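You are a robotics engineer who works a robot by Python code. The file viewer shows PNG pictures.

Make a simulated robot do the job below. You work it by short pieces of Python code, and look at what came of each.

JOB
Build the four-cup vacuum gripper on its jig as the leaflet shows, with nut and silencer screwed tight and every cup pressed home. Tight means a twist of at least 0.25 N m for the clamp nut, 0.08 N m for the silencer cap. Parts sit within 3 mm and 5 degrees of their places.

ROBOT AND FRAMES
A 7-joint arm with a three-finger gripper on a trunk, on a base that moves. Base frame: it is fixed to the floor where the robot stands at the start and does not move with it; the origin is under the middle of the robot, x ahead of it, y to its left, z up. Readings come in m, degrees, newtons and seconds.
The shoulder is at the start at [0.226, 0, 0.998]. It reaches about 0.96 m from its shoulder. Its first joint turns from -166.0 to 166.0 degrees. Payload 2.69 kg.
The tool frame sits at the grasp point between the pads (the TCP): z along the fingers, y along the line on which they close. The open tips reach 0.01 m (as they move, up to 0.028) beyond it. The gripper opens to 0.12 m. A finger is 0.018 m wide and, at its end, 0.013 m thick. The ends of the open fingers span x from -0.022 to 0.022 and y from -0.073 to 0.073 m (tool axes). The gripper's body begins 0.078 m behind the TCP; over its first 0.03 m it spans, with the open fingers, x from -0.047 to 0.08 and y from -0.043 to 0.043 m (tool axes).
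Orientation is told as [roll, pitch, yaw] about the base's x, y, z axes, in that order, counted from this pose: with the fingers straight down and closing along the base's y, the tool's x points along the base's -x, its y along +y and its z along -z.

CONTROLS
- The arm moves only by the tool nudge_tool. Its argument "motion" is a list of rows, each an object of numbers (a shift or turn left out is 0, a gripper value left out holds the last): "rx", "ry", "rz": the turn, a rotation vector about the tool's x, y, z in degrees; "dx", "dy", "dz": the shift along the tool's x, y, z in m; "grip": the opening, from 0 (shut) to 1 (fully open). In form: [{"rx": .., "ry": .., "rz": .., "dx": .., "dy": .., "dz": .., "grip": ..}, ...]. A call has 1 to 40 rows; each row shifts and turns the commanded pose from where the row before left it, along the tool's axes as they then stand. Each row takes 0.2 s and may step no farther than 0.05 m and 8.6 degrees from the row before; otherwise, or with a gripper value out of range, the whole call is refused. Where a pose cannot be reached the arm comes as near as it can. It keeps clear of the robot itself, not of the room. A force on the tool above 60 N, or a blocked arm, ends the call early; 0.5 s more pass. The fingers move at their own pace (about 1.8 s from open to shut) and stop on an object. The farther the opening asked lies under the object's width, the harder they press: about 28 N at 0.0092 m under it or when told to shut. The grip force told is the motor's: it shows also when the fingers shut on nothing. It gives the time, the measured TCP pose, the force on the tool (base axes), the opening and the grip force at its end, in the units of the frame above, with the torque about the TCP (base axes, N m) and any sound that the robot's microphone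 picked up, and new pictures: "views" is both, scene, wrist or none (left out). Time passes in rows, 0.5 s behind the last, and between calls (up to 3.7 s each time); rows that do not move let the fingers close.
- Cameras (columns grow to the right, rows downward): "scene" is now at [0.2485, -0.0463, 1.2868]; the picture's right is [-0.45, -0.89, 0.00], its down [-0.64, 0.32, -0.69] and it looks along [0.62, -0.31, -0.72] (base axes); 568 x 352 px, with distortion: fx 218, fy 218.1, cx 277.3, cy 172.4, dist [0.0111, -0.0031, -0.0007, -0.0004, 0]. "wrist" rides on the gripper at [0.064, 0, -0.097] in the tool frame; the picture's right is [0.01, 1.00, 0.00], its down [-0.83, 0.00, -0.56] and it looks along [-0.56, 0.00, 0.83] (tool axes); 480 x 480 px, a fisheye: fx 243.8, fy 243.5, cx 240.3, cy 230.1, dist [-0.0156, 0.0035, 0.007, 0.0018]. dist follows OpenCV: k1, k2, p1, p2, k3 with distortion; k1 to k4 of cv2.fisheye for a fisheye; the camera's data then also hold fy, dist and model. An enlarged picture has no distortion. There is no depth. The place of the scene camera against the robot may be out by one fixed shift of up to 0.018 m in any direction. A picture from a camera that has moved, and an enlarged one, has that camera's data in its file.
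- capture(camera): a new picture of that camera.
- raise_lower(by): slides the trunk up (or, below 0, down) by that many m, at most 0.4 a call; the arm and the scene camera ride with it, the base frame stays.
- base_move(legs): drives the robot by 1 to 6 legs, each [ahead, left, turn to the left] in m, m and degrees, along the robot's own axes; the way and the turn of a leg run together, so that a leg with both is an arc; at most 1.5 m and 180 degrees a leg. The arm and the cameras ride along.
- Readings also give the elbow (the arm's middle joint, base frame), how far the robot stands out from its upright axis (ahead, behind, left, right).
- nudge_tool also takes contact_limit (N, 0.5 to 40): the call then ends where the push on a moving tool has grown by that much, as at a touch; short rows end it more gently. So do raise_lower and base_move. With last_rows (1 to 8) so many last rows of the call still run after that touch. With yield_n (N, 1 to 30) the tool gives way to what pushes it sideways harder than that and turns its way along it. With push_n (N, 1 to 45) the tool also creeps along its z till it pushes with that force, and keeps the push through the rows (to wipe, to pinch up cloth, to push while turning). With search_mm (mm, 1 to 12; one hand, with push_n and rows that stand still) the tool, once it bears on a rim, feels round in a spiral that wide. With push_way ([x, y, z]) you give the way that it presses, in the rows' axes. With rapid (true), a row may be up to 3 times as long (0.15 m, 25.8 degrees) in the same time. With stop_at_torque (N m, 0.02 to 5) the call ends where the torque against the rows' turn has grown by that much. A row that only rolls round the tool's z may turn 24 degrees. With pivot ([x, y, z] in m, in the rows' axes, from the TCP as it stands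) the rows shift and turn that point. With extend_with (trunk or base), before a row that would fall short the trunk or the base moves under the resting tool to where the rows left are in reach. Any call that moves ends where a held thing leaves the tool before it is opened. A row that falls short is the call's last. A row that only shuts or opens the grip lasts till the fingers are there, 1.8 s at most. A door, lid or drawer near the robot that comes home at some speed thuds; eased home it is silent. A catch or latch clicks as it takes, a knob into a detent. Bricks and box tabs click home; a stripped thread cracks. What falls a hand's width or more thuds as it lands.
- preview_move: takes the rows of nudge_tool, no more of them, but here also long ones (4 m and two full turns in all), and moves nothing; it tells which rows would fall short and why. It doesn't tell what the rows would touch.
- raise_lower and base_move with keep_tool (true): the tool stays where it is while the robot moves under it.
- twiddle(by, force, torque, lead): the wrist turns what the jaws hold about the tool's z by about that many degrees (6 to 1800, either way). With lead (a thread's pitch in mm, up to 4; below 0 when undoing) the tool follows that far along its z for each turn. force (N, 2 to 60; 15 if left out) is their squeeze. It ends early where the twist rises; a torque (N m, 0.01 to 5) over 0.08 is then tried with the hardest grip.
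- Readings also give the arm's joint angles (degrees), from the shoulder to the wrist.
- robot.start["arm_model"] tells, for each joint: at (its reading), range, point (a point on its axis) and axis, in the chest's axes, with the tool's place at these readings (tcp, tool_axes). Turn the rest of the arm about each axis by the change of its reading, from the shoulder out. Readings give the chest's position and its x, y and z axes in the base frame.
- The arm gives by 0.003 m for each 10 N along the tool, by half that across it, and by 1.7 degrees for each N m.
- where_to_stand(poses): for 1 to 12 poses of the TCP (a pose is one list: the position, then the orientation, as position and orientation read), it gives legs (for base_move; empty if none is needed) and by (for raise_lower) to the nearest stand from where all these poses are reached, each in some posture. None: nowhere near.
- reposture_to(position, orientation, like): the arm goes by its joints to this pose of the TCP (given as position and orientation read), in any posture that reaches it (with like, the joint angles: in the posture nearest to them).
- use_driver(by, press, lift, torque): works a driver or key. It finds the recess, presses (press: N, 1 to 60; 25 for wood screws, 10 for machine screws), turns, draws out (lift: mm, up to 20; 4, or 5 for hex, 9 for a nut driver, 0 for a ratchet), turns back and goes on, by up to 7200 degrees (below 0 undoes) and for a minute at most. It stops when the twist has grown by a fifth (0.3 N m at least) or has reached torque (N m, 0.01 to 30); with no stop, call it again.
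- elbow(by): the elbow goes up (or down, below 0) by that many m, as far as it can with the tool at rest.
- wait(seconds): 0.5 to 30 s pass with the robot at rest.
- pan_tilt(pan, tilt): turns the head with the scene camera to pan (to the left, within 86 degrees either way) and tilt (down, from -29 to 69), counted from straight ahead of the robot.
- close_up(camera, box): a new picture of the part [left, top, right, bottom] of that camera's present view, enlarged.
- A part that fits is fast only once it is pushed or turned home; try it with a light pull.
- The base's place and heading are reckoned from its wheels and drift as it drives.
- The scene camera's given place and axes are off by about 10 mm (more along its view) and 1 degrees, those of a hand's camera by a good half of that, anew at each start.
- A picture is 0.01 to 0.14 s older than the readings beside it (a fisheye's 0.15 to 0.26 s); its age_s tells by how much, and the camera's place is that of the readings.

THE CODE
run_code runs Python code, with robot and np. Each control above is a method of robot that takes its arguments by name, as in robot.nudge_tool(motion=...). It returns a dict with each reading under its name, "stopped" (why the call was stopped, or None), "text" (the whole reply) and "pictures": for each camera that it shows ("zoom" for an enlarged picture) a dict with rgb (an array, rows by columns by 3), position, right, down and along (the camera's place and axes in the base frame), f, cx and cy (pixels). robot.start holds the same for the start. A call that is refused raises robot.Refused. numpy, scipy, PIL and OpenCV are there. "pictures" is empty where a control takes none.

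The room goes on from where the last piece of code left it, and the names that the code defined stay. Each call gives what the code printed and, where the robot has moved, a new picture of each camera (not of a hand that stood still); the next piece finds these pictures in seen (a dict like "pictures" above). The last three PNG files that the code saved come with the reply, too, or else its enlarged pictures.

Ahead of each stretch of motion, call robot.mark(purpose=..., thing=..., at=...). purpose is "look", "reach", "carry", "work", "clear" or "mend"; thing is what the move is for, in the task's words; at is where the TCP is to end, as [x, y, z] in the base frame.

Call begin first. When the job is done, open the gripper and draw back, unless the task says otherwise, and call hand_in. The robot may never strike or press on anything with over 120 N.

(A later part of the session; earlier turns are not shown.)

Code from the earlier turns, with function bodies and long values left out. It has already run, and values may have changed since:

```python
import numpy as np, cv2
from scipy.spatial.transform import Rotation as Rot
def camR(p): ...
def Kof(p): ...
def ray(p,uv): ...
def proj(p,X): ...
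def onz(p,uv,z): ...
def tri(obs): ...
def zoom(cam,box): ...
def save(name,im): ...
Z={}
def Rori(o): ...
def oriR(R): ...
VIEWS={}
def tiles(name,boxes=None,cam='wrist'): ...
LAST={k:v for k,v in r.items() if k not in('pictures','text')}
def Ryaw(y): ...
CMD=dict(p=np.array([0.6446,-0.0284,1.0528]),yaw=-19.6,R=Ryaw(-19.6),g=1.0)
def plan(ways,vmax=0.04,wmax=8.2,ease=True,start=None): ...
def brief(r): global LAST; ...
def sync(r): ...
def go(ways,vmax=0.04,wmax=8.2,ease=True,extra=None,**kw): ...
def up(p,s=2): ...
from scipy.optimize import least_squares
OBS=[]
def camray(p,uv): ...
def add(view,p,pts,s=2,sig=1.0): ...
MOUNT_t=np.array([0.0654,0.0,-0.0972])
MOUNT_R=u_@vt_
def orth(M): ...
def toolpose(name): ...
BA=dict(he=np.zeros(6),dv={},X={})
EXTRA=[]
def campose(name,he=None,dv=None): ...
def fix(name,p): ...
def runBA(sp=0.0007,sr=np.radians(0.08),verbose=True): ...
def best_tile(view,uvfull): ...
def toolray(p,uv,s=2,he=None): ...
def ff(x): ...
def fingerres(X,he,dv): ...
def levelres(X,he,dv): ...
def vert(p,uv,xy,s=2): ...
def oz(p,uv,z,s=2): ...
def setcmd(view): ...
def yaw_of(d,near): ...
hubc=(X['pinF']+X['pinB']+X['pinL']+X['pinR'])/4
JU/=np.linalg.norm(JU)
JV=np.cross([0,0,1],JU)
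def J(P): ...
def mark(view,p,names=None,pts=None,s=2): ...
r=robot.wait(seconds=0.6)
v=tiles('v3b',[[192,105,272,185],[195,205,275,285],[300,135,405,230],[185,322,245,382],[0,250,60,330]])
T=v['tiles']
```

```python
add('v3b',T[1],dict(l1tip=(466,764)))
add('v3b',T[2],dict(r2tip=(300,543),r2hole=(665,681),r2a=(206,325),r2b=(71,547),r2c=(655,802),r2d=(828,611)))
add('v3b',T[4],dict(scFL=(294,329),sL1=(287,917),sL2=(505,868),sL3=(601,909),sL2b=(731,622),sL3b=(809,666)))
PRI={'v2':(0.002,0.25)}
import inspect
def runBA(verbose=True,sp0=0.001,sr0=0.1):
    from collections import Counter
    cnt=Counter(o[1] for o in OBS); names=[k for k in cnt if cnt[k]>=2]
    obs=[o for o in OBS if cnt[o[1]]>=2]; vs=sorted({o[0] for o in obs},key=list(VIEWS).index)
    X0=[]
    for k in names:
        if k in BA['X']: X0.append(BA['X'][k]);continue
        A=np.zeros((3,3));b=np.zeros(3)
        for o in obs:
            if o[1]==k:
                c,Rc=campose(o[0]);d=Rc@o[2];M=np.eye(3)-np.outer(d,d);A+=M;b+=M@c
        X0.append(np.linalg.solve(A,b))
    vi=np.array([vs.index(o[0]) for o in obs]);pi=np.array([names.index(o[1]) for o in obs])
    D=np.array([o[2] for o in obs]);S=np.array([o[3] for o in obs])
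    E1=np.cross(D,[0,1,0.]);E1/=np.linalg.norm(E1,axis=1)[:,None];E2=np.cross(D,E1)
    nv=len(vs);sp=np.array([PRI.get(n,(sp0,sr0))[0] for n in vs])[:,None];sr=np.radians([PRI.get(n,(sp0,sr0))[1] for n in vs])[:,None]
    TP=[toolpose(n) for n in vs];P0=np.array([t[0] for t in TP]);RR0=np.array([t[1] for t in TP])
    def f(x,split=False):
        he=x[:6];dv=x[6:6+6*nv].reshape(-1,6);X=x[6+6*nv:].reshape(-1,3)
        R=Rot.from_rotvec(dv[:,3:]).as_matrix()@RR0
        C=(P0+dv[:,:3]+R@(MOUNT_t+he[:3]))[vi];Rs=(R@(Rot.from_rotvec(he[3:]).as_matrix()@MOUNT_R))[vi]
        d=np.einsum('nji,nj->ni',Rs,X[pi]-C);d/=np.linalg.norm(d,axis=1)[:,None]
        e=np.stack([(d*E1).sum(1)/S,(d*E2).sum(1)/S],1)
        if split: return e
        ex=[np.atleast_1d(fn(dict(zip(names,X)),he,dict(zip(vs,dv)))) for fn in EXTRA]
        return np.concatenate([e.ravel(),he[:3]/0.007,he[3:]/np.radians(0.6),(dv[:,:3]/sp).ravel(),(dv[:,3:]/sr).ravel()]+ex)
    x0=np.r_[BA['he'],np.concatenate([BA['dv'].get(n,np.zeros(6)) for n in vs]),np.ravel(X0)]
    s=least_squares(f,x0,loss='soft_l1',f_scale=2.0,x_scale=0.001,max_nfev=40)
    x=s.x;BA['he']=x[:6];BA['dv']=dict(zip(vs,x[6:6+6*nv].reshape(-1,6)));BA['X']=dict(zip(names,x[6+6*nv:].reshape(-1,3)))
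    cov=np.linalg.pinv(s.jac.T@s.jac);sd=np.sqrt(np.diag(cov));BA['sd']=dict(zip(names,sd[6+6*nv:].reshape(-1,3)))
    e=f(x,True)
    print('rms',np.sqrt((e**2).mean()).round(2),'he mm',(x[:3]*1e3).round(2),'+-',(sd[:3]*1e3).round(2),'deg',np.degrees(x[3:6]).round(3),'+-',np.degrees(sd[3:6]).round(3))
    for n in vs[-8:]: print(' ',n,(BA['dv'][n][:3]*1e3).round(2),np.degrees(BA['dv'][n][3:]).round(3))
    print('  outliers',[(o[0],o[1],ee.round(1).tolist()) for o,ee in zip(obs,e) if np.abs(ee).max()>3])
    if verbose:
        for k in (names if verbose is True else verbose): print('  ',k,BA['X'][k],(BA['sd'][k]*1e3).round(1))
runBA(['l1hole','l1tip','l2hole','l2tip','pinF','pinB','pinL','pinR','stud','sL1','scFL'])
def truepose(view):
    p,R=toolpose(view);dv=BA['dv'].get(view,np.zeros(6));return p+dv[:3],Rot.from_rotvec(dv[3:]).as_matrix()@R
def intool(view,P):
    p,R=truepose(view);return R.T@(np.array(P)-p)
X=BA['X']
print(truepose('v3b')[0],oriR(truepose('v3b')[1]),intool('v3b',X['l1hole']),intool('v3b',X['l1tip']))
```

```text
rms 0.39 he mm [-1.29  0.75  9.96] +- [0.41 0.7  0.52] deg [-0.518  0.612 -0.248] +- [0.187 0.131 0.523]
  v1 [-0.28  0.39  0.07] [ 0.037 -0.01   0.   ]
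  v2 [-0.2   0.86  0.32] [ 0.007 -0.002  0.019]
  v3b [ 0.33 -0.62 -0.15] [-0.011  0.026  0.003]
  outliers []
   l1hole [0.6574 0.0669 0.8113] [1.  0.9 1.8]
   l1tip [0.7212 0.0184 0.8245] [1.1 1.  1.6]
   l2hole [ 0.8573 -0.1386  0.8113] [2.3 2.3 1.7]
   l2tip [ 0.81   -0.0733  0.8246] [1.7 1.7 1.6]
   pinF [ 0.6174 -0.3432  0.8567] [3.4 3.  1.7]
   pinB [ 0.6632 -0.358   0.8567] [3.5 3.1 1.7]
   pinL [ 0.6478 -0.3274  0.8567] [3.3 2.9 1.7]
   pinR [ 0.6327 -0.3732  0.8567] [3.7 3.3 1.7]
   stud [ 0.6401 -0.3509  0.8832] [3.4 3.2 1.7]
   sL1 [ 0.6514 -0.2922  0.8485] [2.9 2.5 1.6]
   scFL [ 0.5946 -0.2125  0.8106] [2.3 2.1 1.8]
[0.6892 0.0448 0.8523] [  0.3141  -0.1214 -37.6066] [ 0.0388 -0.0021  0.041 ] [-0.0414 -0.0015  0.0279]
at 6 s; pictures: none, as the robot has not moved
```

```python
setcmd('v3b')
c1=(X['l1hole']+X['l1tip'])/2;y1=yaw_of(X['l1tip']-X['l1hole'],CMD['yaw'])
r=go([((c1[0],c1[1],0.8305),y1,None)],vmax=0.005,contact_limit=4)
def grip(w,n=0,**kw):
    r=robot.nudge_tool(motion=[dict(grip=float(w/0.12))]+[{}]*n,**kw);CMD['g']=w/0.12;brief(r);return r
if not r['stopped']:
    r=grip(0.008)
```

```text
cmd->est [-0.27  3.13  0.31] -0.08 [  0.31  -0.12 -37.61] reading-est [-0.57  0.42  1.19]
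t 7.6 stop None pos [0.6886, 0.0412, 0.8314] ori [0.0, 0.2, -37.6] F [-0.1, 0.2, 0.4] T [0.01, 0.03, 0.02] open 0.0404 gf 0.0
   q [28.1, 101.8, -82.9, 132.0, -76.3, 87.1, -57.8] elbow [0.6211, -0.3146, 1.0723] cmd [0.6893 0.0427 0.8305] -37.25 chest z 0.9966
    {"joints allow a turn about the tool's z of": [230.0, -110.0]}
t 8.6 stop None pos [0.6886, 0.0413, 0.8314] ori [0.0, 0.2, -37.6] F [0.0, 0.3, 0.3] T [0.0, -0.01, 0.0] open 0.022 gf 27.9
   q [28.1, 101.9, -82.9, 132.0, -76.3, 87.1, -57.8] elbow [0.6211, -0.3146, 1.0723] cmd [0.6893 0.0427 0.8305] -37.25 chest z 0.9966
    {'mean force': [-0.13, 0.34, 0.11], "joints allow a turn about the tool's z of": [230.0, -110.0]}
at 9 s; pictures: scene, wrist
```

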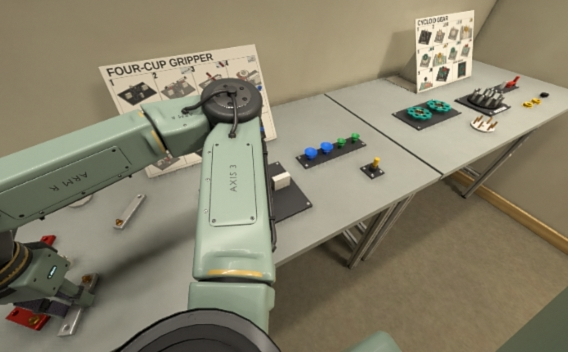

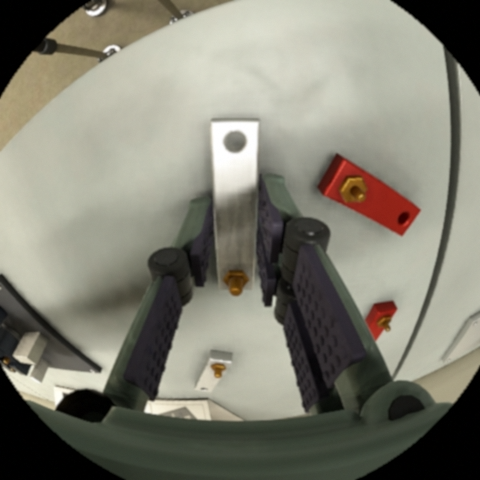

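```python
v=tiles('v4',[[194,108,276,190],[195,230,277,312],[312,145,425,245],[185,340,245,400],[355,290,410,345]])
T=v['tiles']
def jigframe():
    global hubc,JU,JV,X
    X=BA['X'];hubc=(X['pinF']+X['pinB']+X['pinL']+X['pinR'])/4
    JU=X['scBL']-X['scFL'];JU[2]=0;JU/=np.linalg.norm(JU);JV=np.cross([0,0,1],JU)
jigframe()
print(vert(fix('v1',Z['w1_jig']),(381,657),hubc))
tR=X['pinR']-0.039*JV; yR=yaw_of(-JV,-100);print(tR,yR)
p0=CMD['p']
ways=[((p0[0],p0[1],0.875),CMD['yaw'],None),((p0[0]-0.01,p0[1]-0.10,0.935),CMD['yaw']-20,None),((tR[0],tR[1],0.935),yR,None),((tR[0],tR[1],0.900),yR,None)]
rows,end=plan(ways,vmax=0.04); print(len(rows)); print(robot.preview_move(motion=rows)['text'])
save('a.png',mark('v4',T[0]));save('b.png',mark('v4',T[1]));save('c.png',mark('v4',T[2]))
```

```text
[ 0.6404 -0.3504  0.8578]
[ 0.6206 -0.4102  0.8567] -108.10919494556464
16
every row is in reach
l1hole [515. 393.]; l1a [268. 162.]; l1b [764. 161.]; 
l1tip [508. 678.]; 
r2tip [340. 518.]; r2hole [683. 650.]; r2a [241. 293.]; r2b [ 92. 518.]; r2c [664. 768.]; r2d [853. 582.];
at 9 s; pictures: scene, wrist, a.png, b.png, c.png
```

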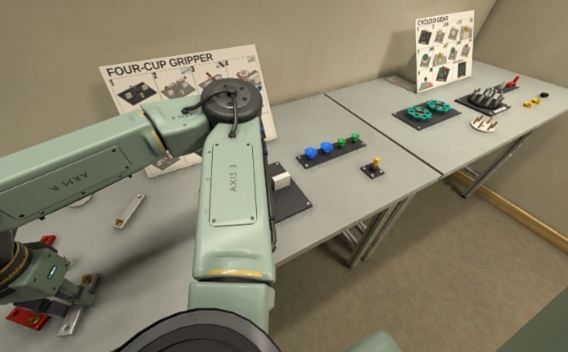

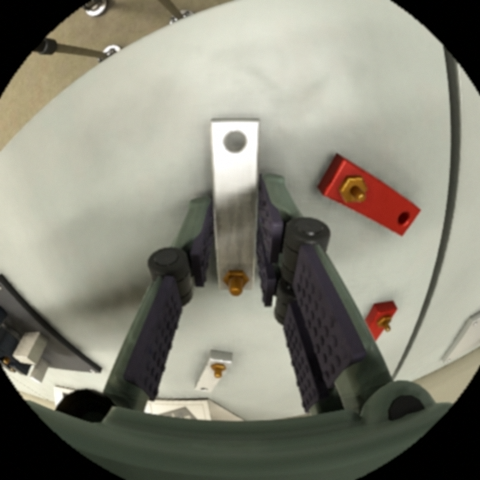

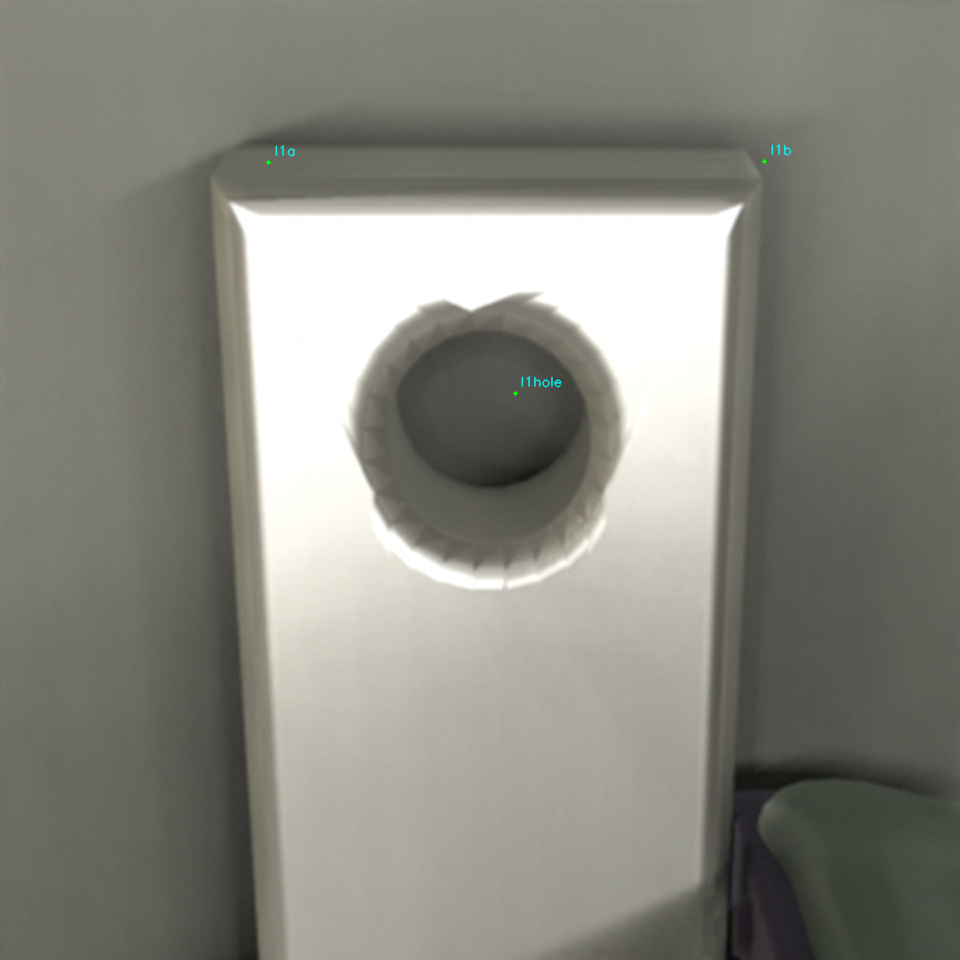

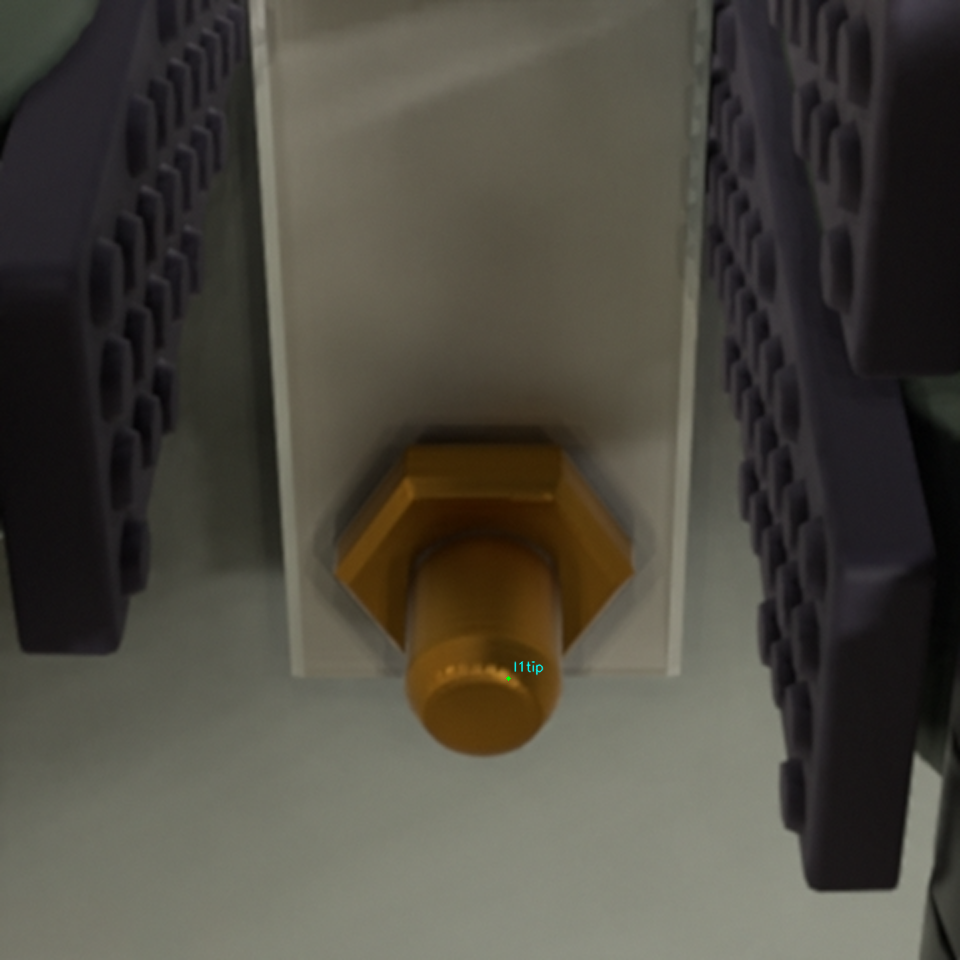

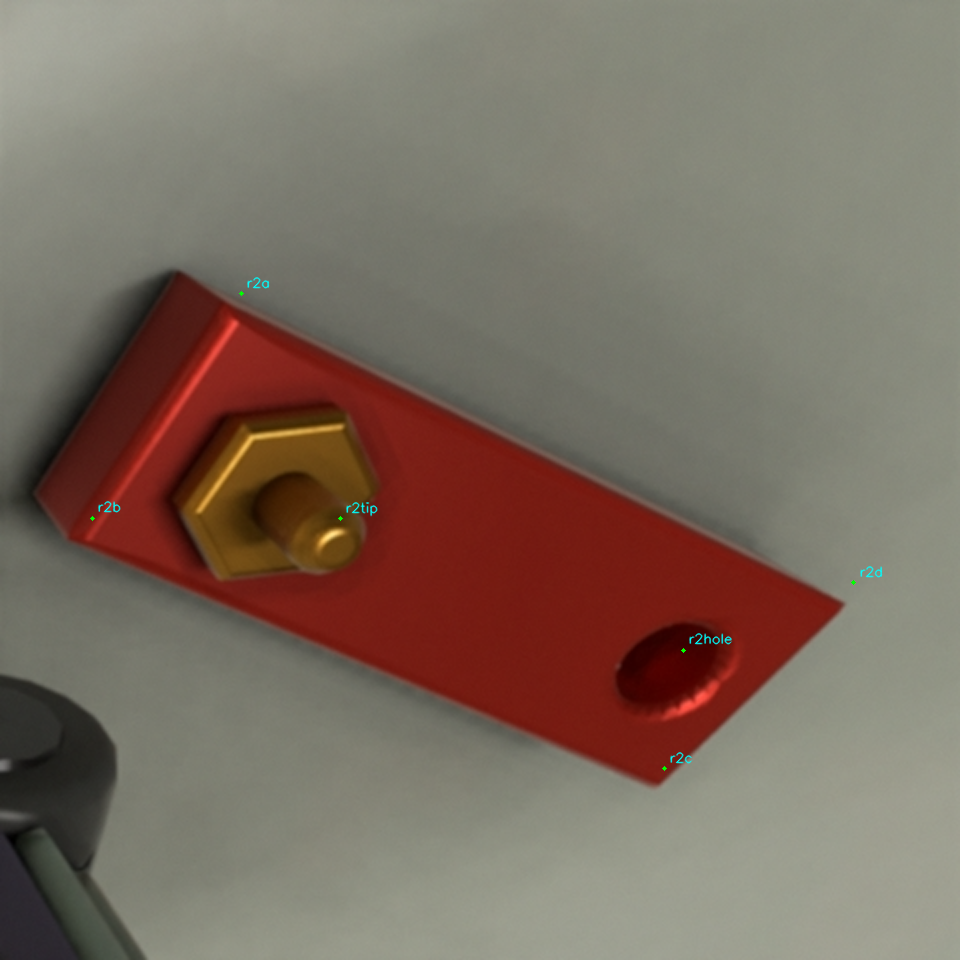

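```python
add('v4',T[2],dict(r2tip=(336,547),r2hole=(678,671),r2a=(233,319),r2b=(86,540),r2c=(657,788),r2d=(846,603)))
save('a.png',mark('v4',T[3]));save('b.png',mark('v4',T[4]))
for n in ['v1','v2','v3b','v4']:
    rd=VIEWS[n]['rd'];print(n,rd['position'],rd['orientation'],toolpose(n)[0],oriR(toolpose(n)[1]),rd['robot x, y, heading'],rd['chest position'])
AM=robot.start['arm_model']
def fk(q,chest=None,axes=None):
    R=np.eye(3);t=np.zeros(3);pts=[]
    for i in range(7):
        a=np.array(AM['axis'][i]);a=a/np.linalg.norm(a);p=np.array(AM['point'][i])
        Ri=Rot.from_rotvec(a*np.radians(q[i]-AM['at'][i])).as_matrix()
        pts.append(R@p+t);t=t+R@(p-Ri@p);R=R@Ri
    P=R@np.array(AM['tcp'])+t;Rt=R@orth(np.array(AM['tool_axes']).T)
    if chest is not None:
        A=orth(np.array(axes).T);return chest+A@P,A@Rt,[chest+A@p for p in pts]
    return P,Rt,pts
print(np.array(LAST['chest axes']))
for n in ['v1','v2','v3b','v4']:
    rd=VIEWS[n]['rd'];P,Rt,_=fk(rd['joint angles'],np.array(rd['chest position']),rd['chest axes']);print(n,P,oriR(Rt))
```

```text
l2hole [366. 721.]; l2tip [547. 510.]; l2a [468. 247.]; l2b [710. 288.]; l2c [447. 767.]; l2d [244. 745.]; 

v1 [0.6446, -0.0284, 1.0528] [0.0, 0.0, -19.6] [ 0.6436 -0.029   1.053 ] [ -0.0213  -0.0322 -19.6051] [0.1455, -0.0022, -19.8] [0.265, -0.0438, 0.998]
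v2 [0.6889, 0.0337, 0.9341] [-0.1, -0.1, -36.7] [0.6892 0.0339 0.9338] [ -0.1085  -0.0993 -36.6753] [0.1449, -0.0045, -19.7] [0.2651, -0.0435, 0.9966]
v3b [0.6886, 0.0452, 0.8535] [0.2, -0.1, -37.6] [0.6888 0.0454 0.8525] [  0.3381  -0.1351 -37.6101] [0.1449, -0.0045, -19.7] [0.2652, -0.0435, 0.9966]
v4 [0.6886, 0.0413, 0.8314] [0.0, 0.2, -37.6] [0.6903 0.0405 0.8318] [ -0.0361   0.3039 -37.611 ] [0.1449, -0.0045, -19.7] [0.2652, -0.0435, 0.9966]
[[ 0.9419 -0.336   0.    ]
 [ 0.336   0.9419  0.    ]
 [ 0.      0.      1.    ]]
v1 [ 0.6429 -0.0285  1.0527] [ -0.0089  -0.0006 -19.5727]
v2 [0.6886 0.0351 0.9339] [ -0.0272  -0.1486 -36.6717]
v3b [0.6885 0.0453 0.8522] [  0.3758  -0.1803 -37.622 ]
v4 [0.6886 0.0424 0.8307] [  0.0462   0.1998 -37.5264]
at 9 s; pictures: a.png, b.png
```

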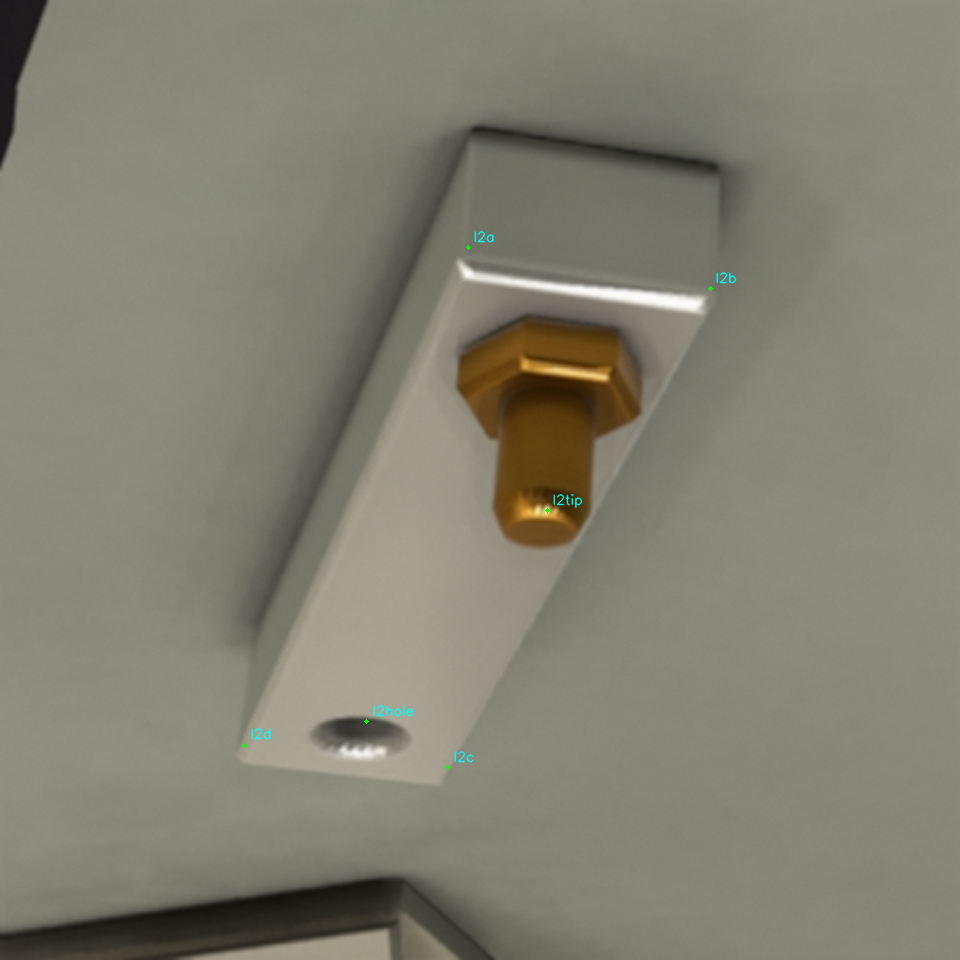

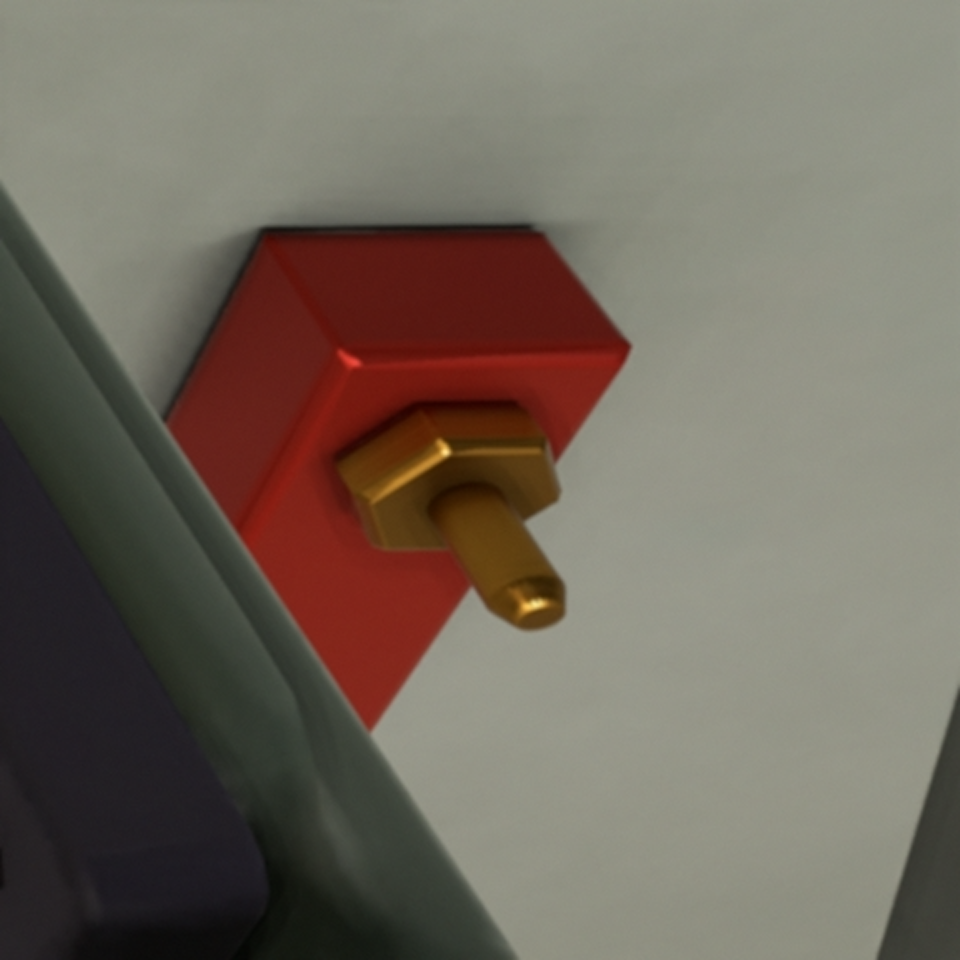

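```python
add('v4',T[3],dict(l2hole=(360,738),l2tip=(541,532),l2a=(462,267),l2b=(706,306),l2c=(441,785),l2d=(240,761)))
add('v4',T[4],dict(r1tip=(538,614),r1a=(345,358),r1b=(629,350)))
CHEST_XY=np.array([0.2652,-0.0435]);CHEST_AX=[[0.9419,-0.336,0],[0.336,0.9419,0],[0,0,1]]
def est3(rd,W=None):
    out=[(np.array(rd['position']),Rori(rd['orientation']))]
    P,Rt,_=fk(rd['joint angles'],np.r_[CHEST_XY,rd['chest position'][2]],CHEST_AX);out.append((P,Rt))
    if W is not None:
        R=orth(camR(W))@MOUNT_R.T;out.append((W['position']-R@MOUNT_t,R))
    return out
def fuse(rd,W=None):
    e=est3(rd,W);w=np.array([1,2,1.])[:len(e)];w/=w.sum()
    return sum(a*x[0] for a,x in zip(w,e)),orth(sum(a*x[1] for a,x in zip(w,e)))
def toolpose(name):
    v=VIEWS[name];return fuse(v['rd'],v['full'])
BA['dv']={}
runBA(['l1hole','l1tip','l2hole','l2tip','pinF','pinB','pinL','pinR','stud','sL1','scFL'],sp0=0.0006,sr0=0.07)
def cmp(n):
    p,R=truepose(n)
    print(n,p,oriR(R).round(2),*[(((a-p)*1e3).round(1),Rot.from_matrix(b@R.T).as_rotvec(degrees=True).round(2)) for a,b in est3(VIEWS[n]['rd'],VIEWS[n]['full'])])
for n in ['v1','v2','v3b','v4']: cmp(n)
X=BA['X']
def ontool(p,uv,z,s=2):
    o,d=toolray(p,uv,s);return o+d*(z-o[2])/d[2]
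zt=intool('v4',X['l1hole'])[2];print(zt,ontool(T[0],(488,438),zt),ontool(T[1],(483,716),zt-0.0132),ontool(T[0],(212,180),zt+0.001),ontool(T[0],(763,180),zt+0.001),ontool(T[1],(291,674),zt+0.001),ontool(T[1],(680,674),zt+0.001))
print(ontool(T[0],(386,435),zt+0.001),ontool(T[0],(591,435),zt+0.001))
```

```text
rms 0.39 he mm [-1.36  0.71  9.92] +- [0.39 0.6  0.51] deg [-0.502  0.65  -0.308] +- [0.141 0.102 0.435]
  v1 [-0.11  0.19  0.05] [ 0.018 -0.015 -0.001]
  v2 [-0.11  0.43  0.22] [-0.036  0.024  0.027]
  v3b [ 0.27 -0.47 -0.06] [-0.008  0.012  0.006]
  v4 [-0.15  0.22 -0.01] [ 0.01   0.009 -0.003]
  outliers []
   l1hole [0.657  0.067  0.8118] [0.6 0.5 1. ]
   l1tip [0.7207 0.0187 0.8251] [0.6 0.6 0.9]
   l2hole [ 0.8565 -0.1377  0.8119] [1.6 1.6 1. ]
   l2tip [ 0.8093 -0.0726  0.8251] [1.1 1.2 0.9]
   pinF [ 0.6176 -0.3421  0.8573] [2.8 1.9 1.2]
   pinB [ 0.6633 -0.3568  0.8572] [2.9 1.9 1.2]
   pinL [ 0.6479 -0.3263  0.8572] [2.7 1.8 1.2]
   pinR [ 0.6329 -0.372   0.8573] [3.  2.  1.2]
   stud [ 0.6403 -0.3498  0.8836] [2.9 2.1 1.3]
   sL1 [ 0.6515 -0.2912  0.8491] [2.5 1.5 1. ]
   scFL [ 0.5947 -0.2118  0.8112] [1.9 1.3 1.1]
v1 [ 0.6435 -0.0283  1.0529] [  0.01  -0.02 -19.6 ] (array([ 1.1, -0.1, -0.1]), array([-0.  ,  0.03,  0.  ])) (array([-0.4, -0. , -0.1]), array([-0.02,  0.02,  0.  ])) (array([ 0.2, -0.7,  0.1]), array([-0.03,  0.  , -0.  ]))
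v2 [0.6887 0.0349 0.9341] [ -0.11  -0.12 -36.65] (array([ 0.2, -1.2, -0. ]), array([ 0.02,  0.01, -0.05])) (array([-0.1,  0.2, -0.3]), array([ 0.05, -0.06, -0.02])) (array([ 0.4, -1. , -0.3]), array([ 0.02,  0.02, -0.02]))
v3b [0.6889 0.0448 0.8525] [  0.31  -0.14 -37.61] (array([-0.3,  0.4,  1. ]), array([-0.06,  0.1 ,  0.01])) (array([-0.4,  0.5, -0.3]), array([ 0.03, -0.07, -0.01])) (array([-0.1,  0.6, -0.1]), array([ 0.03, -0.01, -0.  ]))
v4 [0.6888 0.0418 0.8311] [  0.02   0.24 -37.57] (array([-0.2, -0.5,  0.3]), array([-0.04, -0.02, -0.03])) (array([-0.3,  0.5, -0.4]), array([-0.  , -0.05,  0.04])) (array([ 1.4, -1.4,  0.6]), array([-0.  ,  0.08, -0.04]))
0.019469552046768163 [ 0.0406 -0.0002  0.0195] [-0.0399  0.0003  0.0063] [ 0.0501 -0.0112  0.0205] [0.0503 0.0108 0.0205] [-0.0522 -0.0107  0.0205] [-0.0522  0.0114  0.0205]
[ 0.0404 -0.0045  0.0205] [0.0405 0.0041 0.0205]
at 9 s; pictures: none, as the robot has not moved
```

```python
jigframe();setcmd('v4');CMD['R']=Rori([-0.08,0.23,CMD['yaw']])
tR=X['pinR']-0.0405*JV; yR=yaw_of(-JV,-100)
p0=CMD['p']
ways=[((p0[0],p0[1],0.875),CMD['yaw'],None),((p0[0]-0.012,p0[1]-0.10,0.935),CMD['yaw']-16,None),((tR[0],tR[1],0.935),yR,None),((tR[0],tR[1],0.898),yR,None)]
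robot.mark(purpose='carry',thing='first long arm to the right slot of the hub',at=[float(tR[0]),float(tR[1]),0.879])
r=go(ways,vmax=0.04,extra=[{},{}])
```

```text
cmd->est [-0.45 -0.86  0.64] -0.32 [  0.02   0.24 -37.57] reading-est [-0.24 -0.53  0.26]
t 12.3 stop None pos [0.62, -0.4104, 0.8994] ori [0.1, 0.0, -107.9] F [0.1, -0.5, -1.8] T [-0.02, 0.0, 0.02] open 0.022 gf 27.8
   q [91.7, 100.7, -75.3, 115.4, -74.0, 98.2, -65.5] elbow [0.2602, -0.4188, 1.0696] cmd [ 0.6204 -0.4105  0.898 ] -108.02 chest z 0.9971
    {'mean force': [0.11, -0.09, -1.17], "joints allow a turn about the tool's z of": [100.0, -110.0]}
at 12 s; pictures: scene, wrist
```

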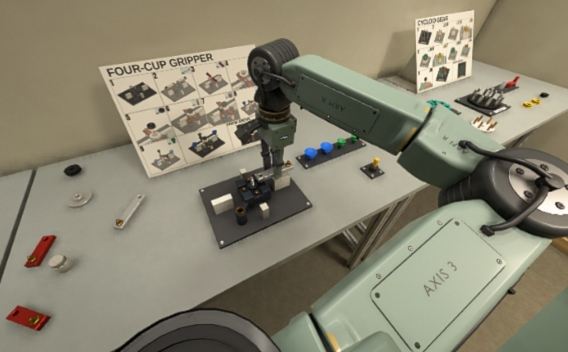

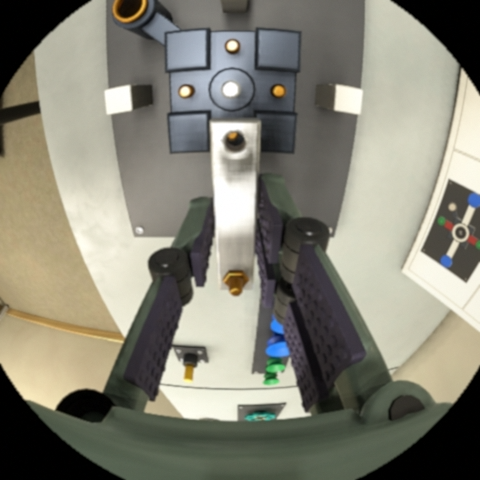

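```python
Z['lf1']=zoom('scene',[98,44,200,125]);Z['lf2']=zoom('scene',[165,40,262,115]);Z['lf3']=zoom('scene',[130,105,262,180])
save('a.png',up(Z['lf1']));save('b.png',up(Z['lf2']));save('c.png',up(Z['lf3']))
```

```text
at 12 s; pictures: a.png, b.png, c.png
```

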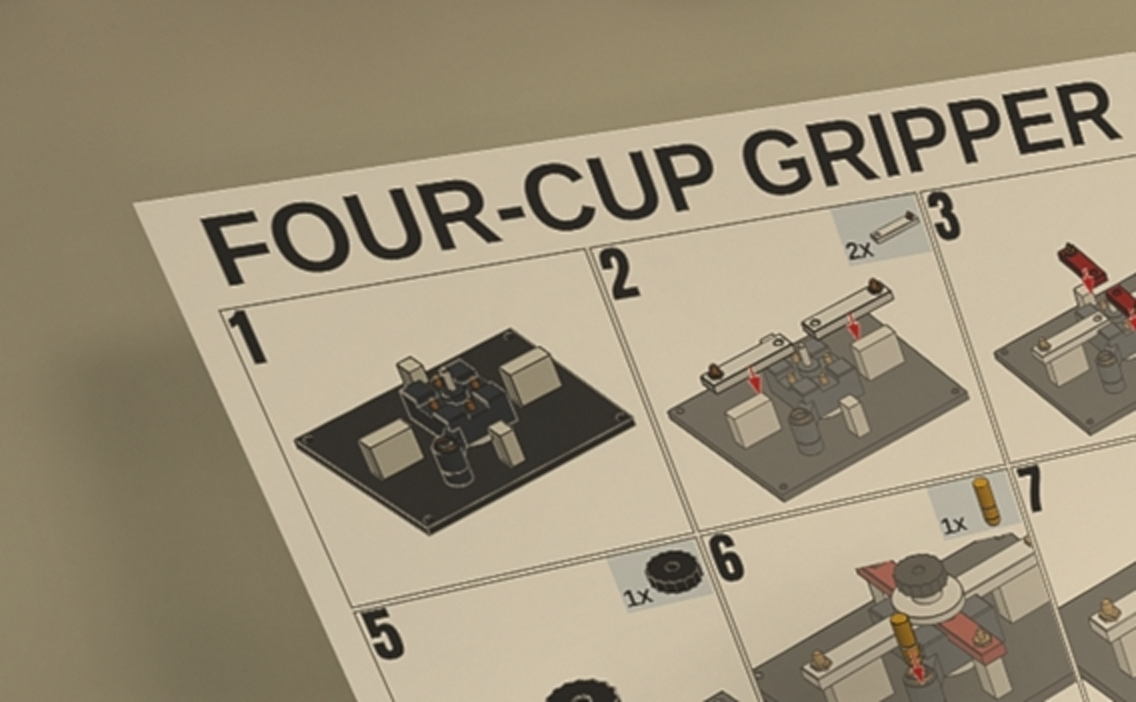

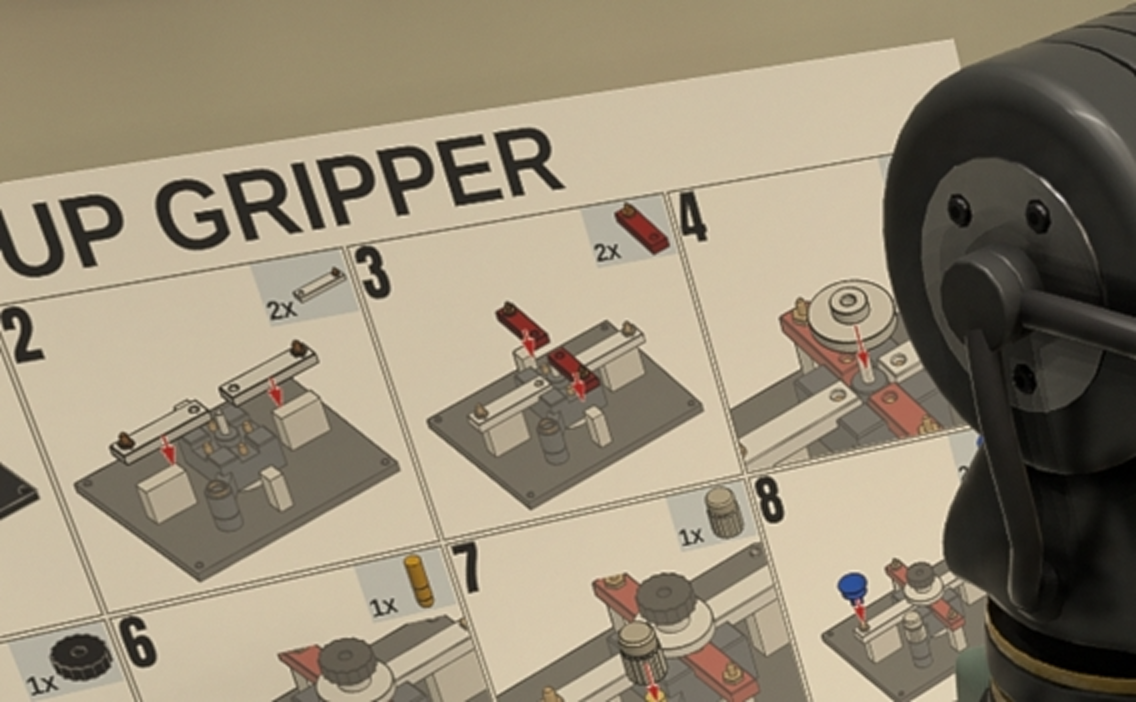

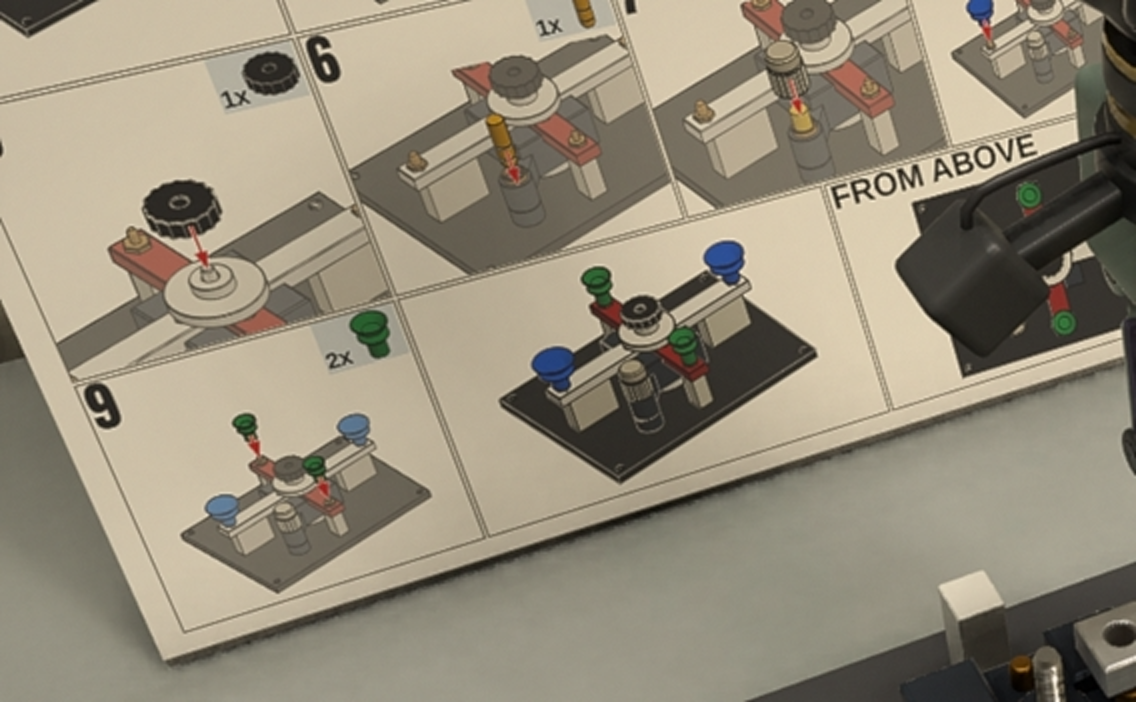

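```python
v=tiles('v5',[[194,108,276,190],[160,20,305,160],[192,30,272,110],[95,70,200,125],[265,70,370,125],[100,0,180,50],[120,205,170,255],[300,205,350,255],[165,335,215,390],[250,310,305,390]])
T=v['tiles']
save('a.png',mark('v5',T[0]));save('b.png',mark('v5',T[1]));save('c.png',mark('v5',T[2]))
```

```text
pinR [504. 331.]; sR2 [372. 892.]; sR3 [632. 915.]; 
pinF [294. 593.]; pinR [516. 832.]; pinL [519. 284.]; pinB [742. 597.]; stud [519. 599.]; sF4 [ 18. 659.]; 
pinF [162. 755.]; pinL [541. 239.]; pinB [913. 763.]; stud [540. 766.];
at 12 s; pictures: a.png, b.png, c.png
```

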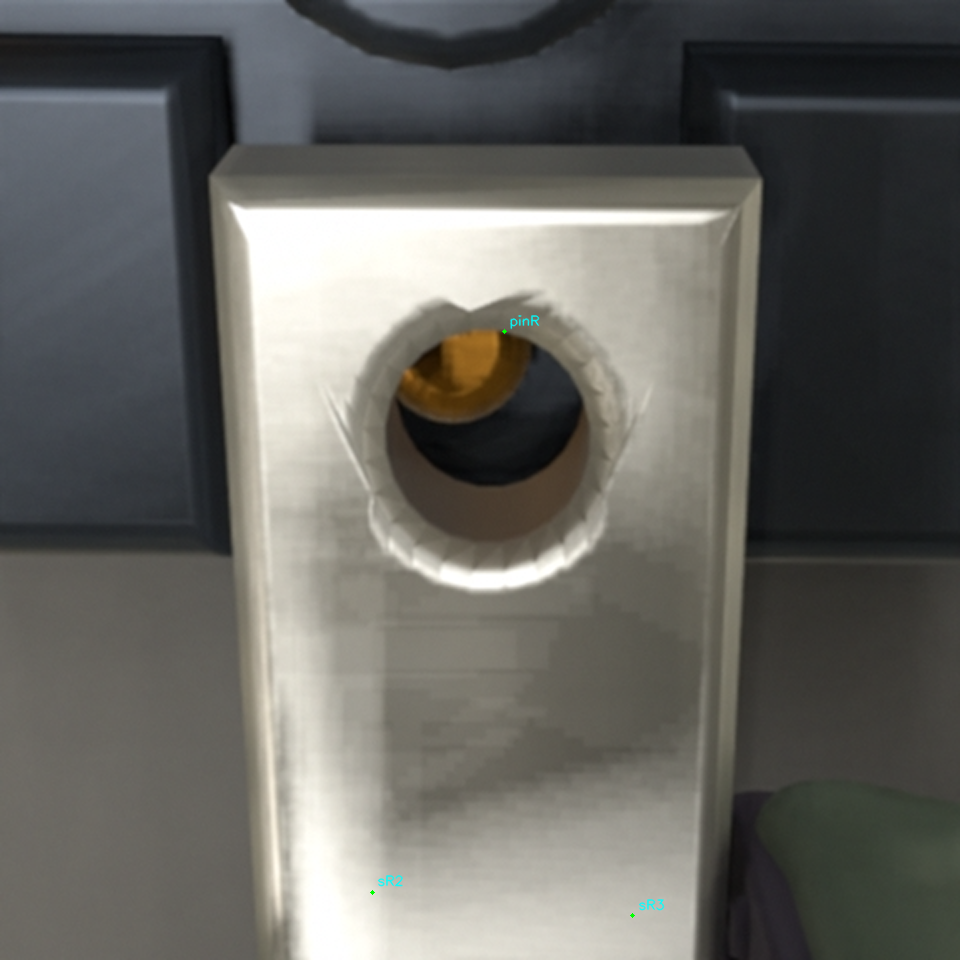

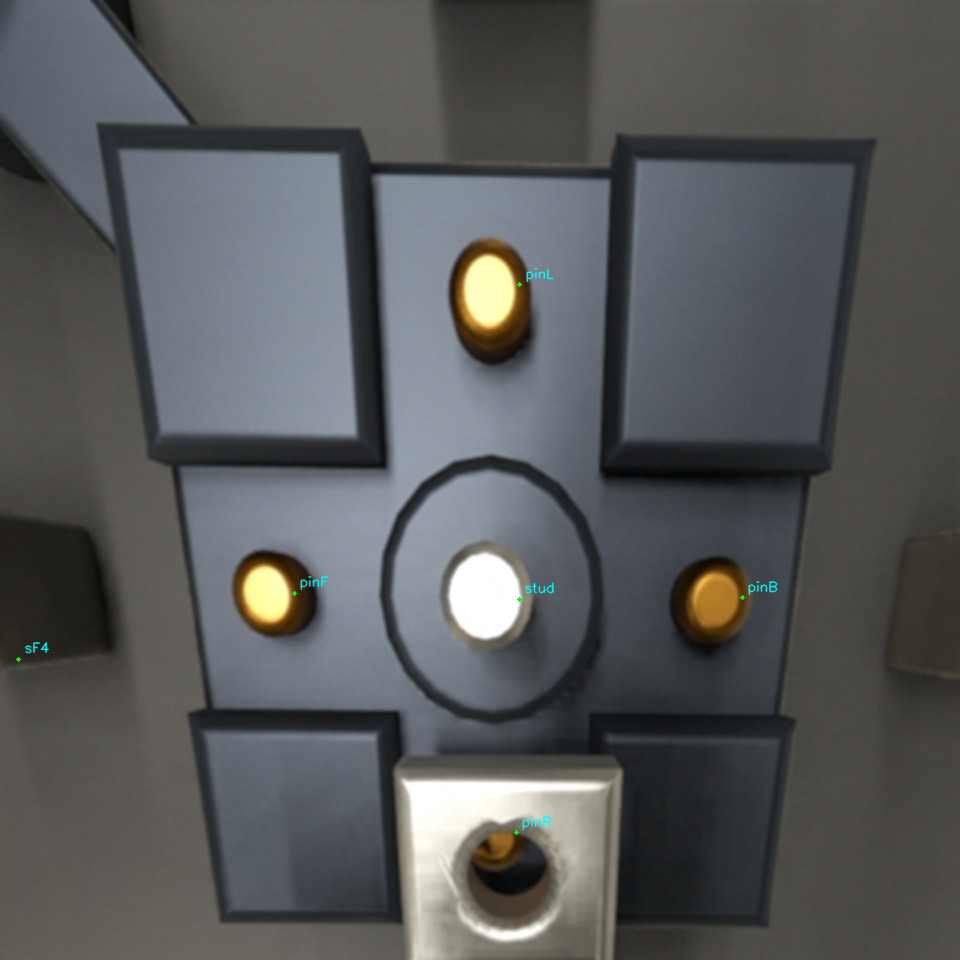

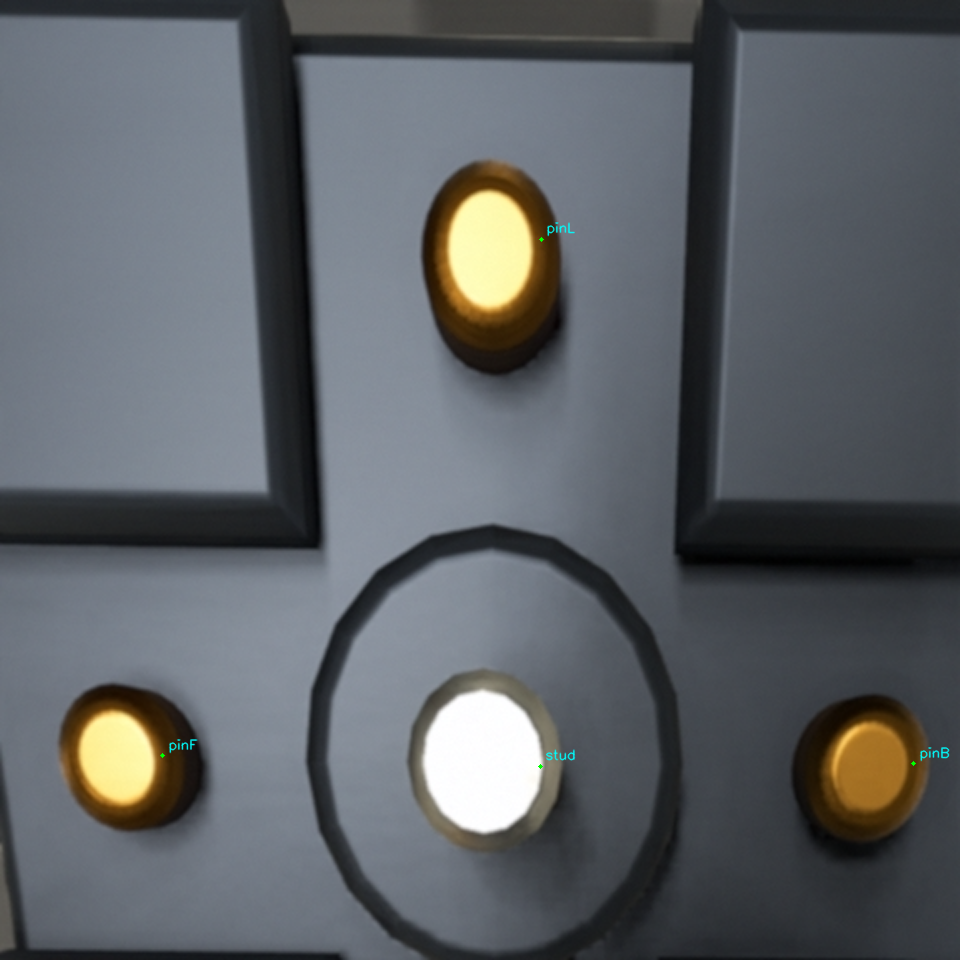

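```python
add('v5',T[2],dict(pinF=(117,757),pinL=(489,250),pinB=(870,767),stud=(483,762)))
add('v5',T[0],dict(pinR=(456,348)),sig=2)
def sheet(ims,cols=2):
    h,w=ims[0].shape[:2];rows=(len(ims)+cols-1)//cols;o=np.zeros((h*rows,w*cols,3),np.uint8)
    for i,m in enumerate(ims): o[(i//cols)*h:(i//cols+1)*h,(i%cols)*w:(i%cols+1)*w]=m
    return o
save('a.png',mark('v5',T[3]));save('b.png',mark('v5',T[4]));save('c.png',sheet([mark('v5',T[i],s=1) for i in (5,6,7,8)]))
```

```text
pinF [877. 527.]; sF1 [263. 621.]; sF2 [191. 375.]; sF3 [424. 391.]; sF4 [477. 623.]; 
pinB [159. 510.]; sB1 [578. 621.]; 
tube [222. 122.]; 

scBR [280. 243.];
at 12 s; pictures: a.png, b.png, c.png
```

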